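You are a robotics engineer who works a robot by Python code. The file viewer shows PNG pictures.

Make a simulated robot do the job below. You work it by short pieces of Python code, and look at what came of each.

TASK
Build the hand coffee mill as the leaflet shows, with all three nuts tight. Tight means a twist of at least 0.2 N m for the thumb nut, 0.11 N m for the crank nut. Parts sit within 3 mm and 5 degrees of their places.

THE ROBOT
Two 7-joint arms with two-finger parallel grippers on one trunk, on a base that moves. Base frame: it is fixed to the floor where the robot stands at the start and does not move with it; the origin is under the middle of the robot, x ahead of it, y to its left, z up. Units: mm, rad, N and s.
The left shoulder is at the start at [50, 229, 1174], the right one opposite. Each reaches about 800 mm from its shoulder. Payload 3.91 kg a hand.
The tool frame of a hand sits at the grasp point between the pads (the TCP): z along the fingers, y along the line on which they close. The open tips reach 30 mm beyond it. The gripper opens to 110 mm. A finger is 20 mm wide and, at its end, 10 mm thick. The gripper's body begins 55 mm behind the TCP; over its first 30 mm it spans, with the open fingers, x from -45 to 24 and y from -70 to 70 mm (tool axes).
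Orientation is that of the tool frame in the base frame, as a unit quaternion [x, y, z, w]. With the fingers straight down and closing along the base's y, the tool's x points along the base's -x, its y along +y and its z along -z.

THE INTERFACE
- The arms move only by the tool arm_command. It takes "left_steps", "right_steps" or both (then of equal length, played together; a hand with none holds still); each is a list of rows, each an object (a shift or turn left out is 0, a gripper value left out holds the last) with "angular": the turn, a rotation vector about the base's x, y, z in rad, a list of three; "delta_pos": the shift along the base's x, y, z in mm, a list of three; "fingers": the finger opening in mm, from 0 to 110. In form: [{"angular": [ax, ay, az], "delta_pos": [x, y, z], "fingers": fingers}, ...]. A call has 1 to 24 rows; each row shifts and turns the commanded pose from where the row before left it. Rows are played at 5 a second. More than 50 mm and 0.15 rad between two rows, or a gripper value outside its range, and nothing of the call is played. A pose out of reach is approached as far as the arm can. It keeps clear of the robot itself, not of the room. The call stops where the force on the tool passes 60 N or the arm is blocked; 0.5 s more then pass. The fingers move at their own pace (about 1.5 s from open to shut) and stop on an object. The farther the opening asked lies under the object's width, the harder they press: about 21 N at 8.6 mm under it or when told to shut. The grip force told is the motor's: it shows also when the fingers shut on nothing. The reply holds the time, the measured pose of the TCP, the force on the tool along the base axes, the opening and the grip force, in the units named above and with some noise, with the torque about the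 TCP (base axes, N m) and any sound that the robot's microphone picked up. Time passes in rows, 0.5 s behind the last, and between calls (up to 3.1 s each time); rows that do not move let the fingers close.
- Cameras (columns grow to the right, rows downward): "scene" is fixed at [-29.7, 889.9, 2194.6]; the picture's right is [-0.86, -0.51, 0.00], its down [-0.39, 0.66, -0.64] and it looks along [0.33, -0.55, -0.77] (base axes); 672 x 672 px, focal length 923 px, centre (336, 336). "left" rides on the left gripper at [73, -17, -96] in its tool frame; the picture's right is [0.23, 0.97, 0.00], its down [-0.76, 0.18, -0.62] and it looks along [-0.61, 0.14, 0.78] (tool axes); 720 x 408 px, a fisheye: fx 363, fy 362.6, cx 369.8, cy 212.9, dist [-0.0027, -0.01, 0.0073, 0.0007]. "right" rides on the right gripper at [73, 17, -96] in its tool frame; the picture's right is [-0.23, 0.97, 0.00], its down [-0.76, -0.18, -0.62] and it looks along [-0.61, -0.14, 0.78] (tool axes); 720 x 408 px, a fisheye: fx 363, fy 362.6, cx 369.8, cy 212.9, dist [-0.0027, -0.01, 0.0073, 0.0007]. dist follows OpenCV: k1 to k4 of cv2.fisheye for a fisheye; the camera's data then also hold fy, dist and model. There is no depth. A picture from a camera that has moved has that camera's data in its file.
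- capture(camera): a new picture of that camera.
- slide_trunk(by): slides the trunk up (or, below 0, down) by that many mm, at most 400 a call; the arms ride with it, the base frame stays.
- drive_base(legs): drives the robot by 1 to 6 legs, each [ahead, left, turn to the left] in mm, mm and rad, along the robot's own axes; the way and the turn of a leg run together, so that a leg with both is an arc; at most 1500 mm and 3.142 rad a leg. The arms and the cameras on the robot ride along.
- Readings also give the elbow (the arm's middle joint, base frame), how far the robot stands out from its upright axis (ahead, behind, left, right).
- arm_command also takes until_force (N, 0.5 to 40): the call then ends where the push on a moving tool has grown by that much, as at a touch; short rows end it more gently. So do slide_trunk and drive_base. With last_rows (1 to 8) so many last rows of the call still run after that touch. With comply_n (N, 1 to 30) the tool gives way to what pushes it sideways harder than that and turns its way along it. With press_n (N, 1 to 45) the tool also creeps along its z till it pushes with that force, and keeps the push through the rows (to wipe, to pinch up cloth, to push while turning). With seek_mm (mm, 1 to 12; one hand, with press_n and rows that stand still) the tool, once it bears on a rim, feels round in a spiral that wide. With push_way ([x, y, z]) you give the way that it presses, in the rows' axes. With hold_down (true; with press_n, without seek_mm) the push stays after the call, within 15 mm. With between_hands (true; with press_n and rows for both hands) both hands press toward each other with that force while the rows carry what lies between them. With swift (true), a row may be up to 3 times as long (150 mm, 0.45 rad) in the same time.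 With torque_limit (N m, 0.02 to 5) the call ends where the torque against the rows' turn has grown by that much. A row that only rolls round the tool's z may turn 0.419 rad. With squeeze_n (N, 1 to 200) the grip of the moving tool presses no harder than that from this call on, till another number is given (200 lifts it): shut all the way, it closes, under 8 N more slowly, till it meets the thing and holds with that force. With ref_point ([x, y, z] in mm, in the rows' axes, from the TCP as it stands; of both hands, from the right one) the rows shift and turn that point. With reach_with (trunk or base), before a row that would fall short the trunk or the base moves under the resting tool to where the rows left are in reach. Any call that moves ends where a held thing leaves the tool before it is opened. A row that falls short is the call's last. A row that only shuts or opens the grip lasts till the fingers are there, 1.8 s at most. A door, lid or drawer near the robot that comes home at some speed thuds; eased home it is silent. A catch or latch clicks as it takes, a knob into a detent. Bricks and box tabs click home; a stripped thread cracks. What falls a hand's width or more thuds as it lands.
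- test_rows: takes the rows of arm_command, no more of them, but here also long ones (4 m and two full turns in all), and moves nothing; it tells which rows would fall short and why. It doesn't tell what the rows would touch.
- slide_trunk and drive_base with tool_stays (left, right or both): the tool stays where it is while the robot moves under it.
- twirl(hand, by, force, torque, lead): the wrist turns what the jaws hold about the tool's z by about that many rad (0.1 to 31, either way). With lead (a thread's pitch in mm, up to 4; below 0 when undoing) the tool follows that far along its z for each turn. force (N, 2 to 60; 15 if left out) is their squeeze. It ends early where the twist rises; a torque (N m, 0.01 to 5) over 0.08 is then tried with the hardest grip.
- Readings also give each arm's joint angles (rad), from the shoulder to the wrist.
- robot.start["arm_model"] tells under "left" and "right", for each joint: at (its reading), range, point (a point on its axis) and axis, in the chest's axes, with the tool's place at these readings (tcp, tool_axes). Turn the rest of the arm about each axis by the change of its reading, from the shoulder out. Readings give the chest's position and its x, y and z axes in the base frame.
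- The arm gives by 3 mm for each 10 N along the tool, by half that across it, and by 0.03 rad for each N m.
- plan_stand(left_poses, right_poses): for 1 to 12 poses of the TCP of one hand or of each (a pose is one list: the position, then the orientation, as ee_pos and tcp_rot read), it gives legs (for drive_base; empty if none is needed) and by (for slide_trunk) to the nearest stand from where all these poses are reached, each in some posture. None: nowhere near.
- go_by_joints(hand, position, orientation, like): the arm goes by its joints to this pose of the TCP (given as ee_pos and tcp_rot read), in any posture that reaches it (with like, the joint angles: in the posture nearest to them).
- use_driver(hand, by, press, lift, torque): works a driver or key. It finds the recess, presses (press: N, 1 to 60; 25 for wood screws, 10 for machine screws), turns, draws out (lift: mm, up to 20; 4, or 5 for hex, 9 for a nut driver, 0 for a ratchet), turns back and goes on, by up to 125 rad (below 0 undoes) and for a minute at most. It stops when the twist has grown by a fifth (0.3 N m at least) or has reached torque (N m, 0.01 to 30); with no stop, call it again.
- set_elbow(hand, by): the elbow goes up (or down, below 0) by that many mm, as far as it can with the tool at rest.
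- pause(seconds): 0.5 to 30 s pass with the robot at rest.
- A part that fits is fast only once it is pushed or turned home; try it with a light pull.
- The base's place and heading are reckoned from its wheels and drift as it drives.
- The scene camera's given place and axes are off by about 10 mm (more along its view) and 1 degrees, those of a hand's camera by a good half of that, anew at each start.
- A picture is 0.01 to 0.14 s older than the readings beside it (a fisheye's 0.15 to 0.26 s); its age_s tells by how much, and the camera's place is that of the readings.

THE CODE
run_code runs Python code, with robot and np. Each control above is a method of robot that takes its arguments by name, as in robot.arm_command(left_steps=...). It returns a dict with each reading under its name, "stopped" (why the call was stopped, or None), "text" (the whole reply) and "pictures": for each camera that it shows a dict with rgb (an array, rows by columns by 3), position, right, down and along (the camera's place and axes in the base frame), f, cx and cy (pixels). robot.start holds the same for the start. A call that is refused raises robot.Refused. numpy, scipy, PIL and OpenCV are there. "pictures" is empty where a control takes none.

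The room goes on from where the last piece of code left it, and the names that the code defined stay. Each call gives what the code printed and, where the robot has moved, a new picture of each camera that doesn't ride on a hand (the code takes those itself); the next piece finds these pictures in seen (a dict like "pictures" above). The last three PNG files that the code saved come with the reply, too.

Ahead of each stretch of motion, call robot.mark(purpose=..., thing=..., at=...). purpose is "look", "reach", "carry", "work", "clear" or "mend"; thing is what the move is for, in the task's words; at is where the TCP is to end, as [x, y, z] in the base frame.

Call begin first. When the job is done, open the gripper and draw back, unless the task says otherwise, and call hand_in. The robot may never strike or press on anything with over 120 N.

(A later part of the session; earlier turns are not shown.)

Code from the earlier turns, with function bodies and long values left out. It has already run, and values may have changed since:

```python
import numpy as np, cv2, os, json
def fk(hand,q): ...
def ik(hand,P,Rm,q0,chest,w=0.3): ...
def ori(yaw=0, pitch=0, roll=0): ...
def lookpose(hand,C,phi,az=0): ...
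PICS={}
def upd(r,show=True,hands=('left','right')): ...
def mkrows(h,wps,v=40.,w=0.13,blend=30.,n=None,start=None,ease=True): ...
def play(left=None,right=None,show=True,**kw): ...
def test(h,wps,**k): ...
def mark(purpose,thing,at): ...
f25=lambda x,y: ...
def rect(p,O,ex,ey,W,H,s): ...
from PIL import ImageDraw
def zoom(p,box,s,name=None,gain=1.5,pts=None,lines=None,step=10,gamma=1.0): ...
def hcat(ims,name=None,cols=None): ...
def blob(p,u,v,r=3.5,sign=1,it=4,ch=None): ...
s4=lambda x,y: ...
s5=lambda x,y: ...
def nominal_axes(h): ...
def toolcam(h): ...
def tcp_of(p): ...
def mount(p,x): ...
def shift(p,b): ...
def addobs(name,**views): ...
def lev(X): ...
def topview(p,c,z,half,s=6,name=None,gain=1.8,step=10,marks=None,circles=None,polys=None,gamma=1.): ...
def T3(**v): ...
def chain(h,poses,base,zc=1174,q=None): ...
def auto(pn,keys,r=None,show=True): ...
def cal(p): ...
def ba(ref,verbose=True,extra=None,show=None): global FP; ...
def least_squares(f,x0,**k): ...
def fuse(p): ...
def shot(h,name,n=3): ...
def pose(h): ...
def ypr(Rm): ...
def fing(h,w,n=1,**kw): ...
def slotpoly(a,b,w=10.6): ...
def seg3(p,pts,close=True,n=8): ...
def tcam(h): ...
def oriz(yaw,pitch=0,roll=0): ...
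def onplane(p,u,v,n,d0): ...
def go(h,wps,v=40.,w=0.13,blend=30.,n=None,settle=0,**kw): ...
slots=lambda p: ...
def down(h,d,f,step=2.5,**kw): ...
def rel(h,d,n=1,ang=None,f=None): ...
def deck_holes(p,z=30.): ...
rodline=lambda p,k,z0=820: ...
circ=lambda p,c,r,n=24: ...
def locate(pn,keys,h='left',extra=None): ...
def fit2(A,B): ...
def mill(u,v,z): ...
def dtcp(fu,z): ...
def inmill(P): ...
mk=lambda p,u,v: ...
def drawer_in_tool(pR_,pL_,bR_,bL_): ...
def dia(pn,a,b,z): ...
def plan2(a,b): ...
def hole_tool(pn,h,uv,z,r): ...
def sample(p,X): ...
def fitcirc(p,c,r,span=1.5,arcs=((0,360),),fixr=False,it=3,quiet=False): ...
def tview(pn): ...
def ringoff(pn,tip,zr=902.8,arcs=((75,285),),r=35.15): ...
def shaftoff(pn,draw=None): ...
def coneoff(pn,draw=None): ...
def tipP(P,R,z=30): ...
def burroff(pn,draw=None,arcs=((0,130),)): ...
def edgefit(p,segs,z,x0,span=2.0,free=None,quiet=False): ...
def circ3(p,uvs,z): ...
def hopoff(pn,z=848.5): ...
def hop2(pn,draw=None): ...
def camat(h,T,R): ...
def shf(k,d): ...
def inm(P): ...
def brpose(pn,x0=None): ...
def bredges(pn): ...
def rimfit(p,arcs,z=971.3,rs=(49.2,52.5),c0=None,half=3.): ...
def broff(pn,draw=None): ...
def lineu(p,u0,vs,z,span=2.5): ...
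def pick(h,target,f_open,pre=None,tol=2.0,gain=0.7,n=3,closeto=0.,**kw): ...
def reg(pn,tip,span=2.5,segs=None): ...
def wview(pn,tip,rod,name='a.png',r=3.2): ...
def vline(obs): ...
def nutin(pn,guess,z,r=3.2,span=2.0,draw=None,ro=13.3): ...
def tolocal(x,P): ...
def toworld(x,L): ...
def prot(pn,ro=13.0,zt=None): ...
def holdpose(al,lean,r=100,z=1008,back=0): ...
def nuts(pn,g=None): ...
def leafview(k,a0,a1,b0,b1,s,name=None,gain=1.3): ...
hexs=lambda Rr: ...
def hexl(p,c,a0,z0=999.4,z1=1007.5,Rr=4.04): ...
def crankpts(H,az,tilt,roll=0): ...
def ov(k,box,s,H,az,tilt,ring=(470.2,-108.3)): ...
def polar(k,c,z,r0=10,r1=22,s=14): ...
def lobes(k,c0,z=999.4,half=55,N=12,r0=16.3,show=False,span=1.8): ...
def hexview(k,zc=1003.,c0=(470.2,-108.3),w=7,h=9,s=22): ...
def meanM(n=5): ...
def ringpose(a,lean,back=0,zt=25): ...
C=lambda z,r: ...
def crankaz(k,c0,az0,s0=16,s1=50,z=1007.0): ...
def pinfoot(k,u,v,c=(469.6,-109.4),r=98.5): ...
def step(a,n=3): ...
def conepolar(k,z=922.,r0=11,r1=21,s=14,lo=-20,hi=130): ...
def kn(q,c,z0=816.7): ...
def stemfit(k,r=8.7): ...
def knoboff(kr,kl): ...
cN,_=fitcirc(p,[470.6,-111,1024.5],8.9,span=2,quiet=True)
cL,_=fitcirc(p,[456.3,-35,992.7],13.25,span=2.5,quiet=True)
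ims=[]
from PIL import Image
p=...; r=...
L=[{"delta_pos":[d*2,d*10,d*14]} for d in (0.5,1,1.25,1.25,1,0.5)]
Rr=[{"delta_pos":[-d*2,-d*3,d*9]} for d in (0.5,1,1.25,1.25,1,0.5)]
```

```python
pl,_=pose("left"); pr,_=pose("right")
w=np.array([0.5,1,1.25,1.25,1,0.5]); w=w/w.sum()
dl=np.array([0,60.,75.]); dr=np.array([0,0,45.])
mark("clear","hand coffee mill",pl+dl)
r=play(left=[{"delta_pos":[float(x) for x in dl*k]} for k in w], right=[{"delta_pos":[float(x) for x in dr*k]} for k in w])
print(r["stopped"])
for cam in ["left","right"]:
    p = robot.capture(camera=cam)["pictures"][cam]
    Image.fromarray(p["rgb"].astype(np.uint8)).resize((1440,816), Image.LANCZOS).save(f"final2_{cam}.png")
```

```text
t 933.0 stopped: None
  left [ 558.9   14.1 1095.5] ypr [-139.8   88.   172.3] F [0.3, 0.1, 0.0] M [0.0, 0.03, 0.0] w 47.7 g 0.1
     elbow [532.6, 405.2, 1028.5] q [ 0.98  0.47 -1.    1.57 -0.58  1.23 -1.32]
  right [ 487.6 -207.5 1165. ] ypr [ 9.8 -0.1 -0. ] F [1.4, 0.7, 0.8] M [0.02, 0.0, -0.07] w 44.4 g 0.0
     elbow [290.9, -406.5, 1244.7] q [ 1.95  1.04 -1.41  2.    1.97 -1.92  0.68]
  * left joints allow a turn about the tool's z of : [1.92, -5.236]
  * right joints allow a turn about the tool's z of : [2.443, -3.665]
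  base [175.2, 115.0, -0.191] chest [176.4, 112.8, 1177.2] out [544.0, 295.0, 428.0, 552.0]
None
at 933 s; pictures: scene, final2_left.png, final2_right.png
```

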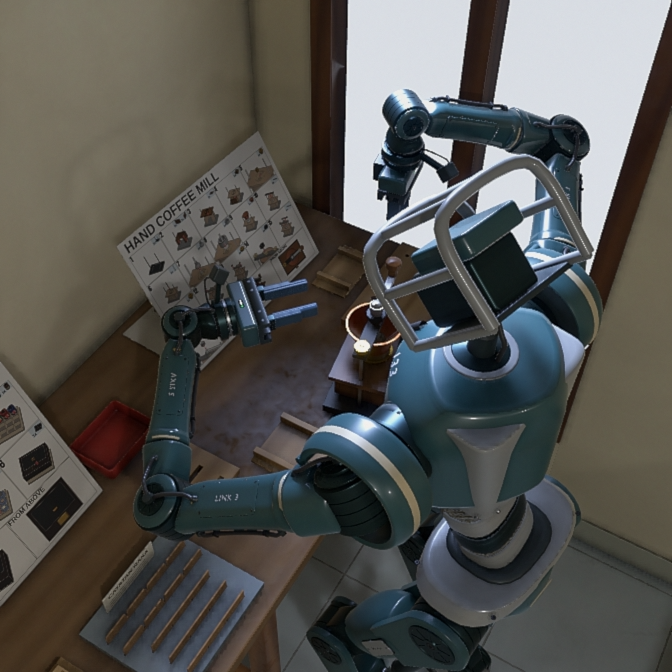

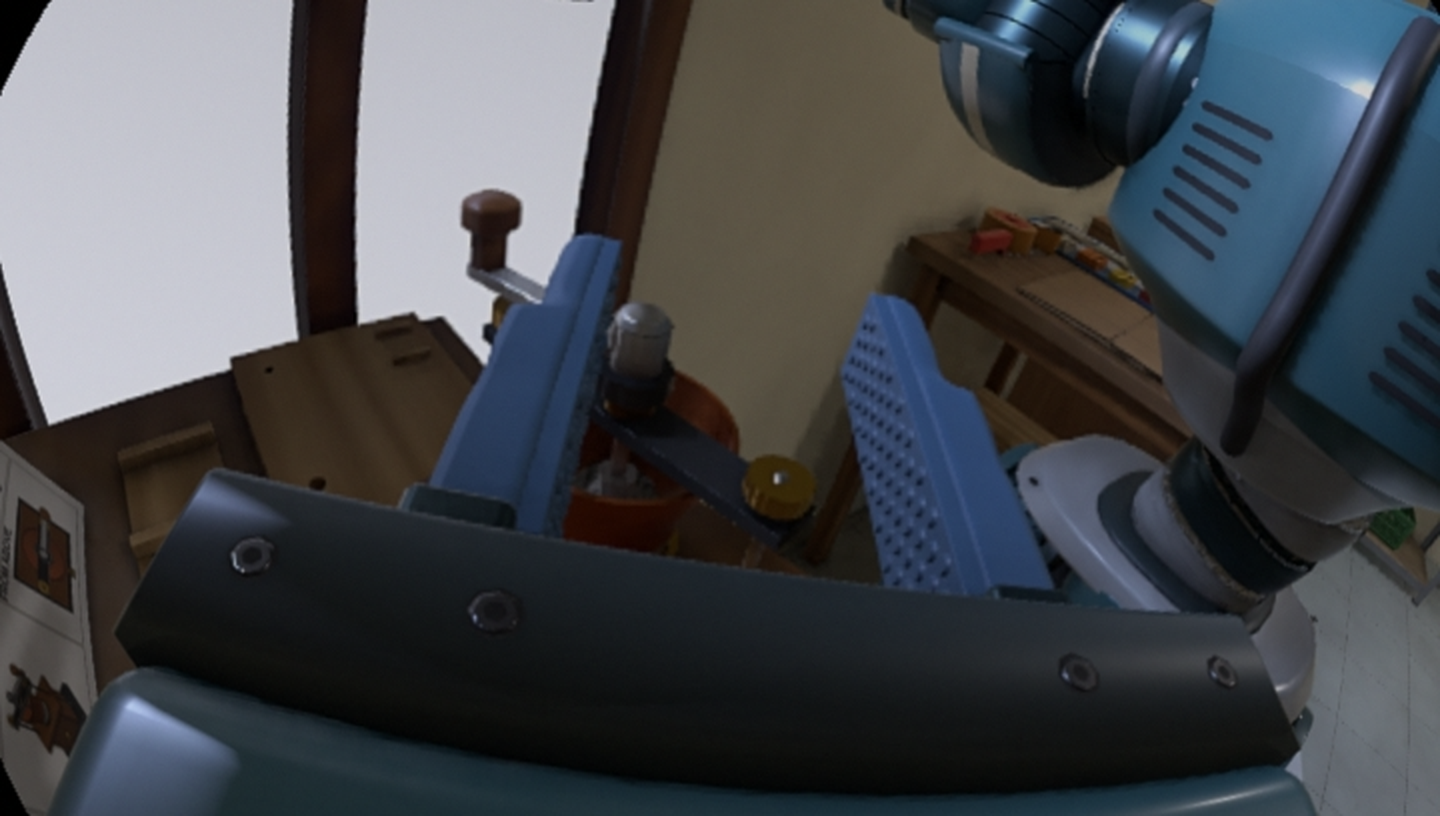

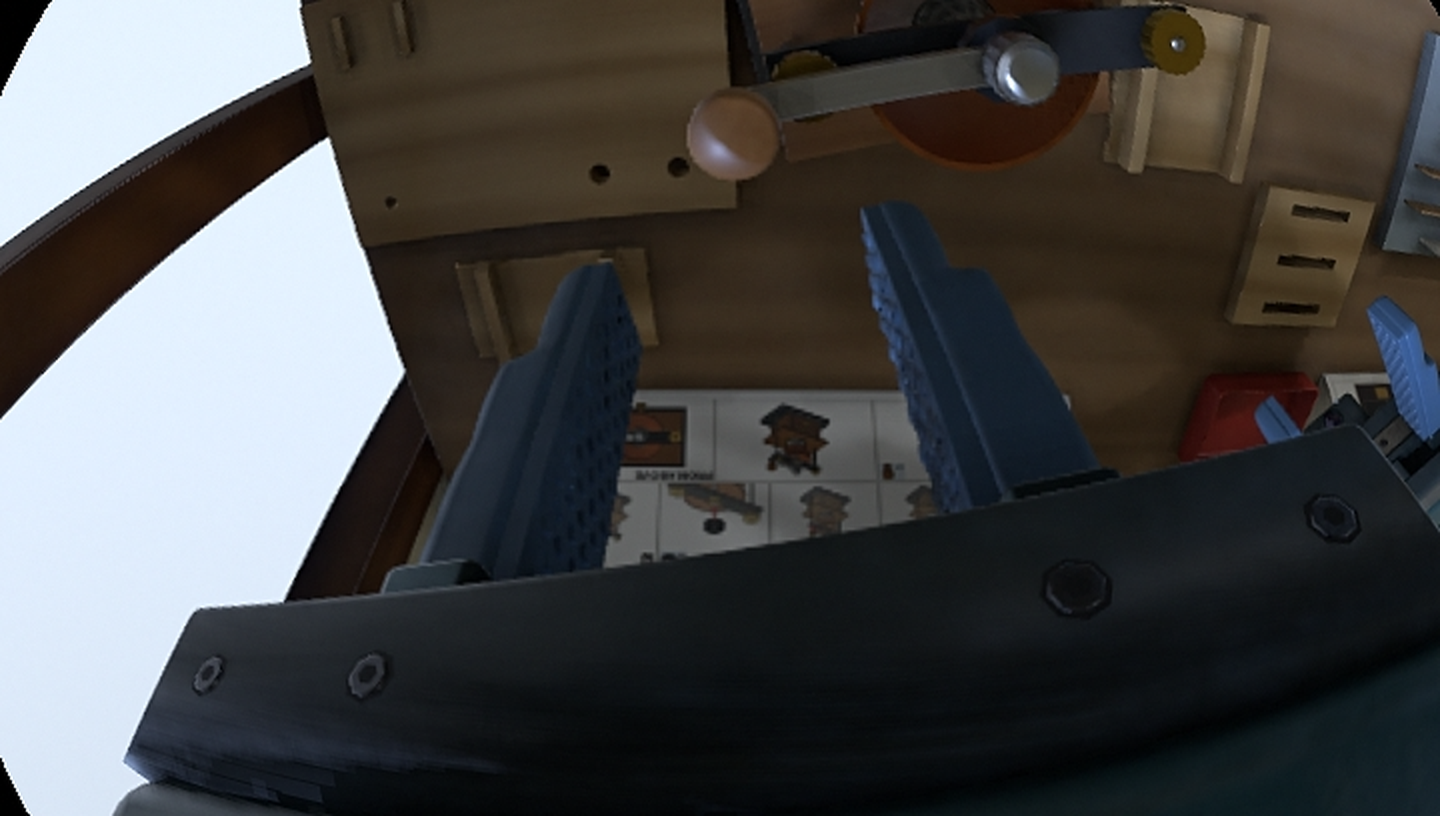

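Request:
hand_in()

```text
Handed in.
```

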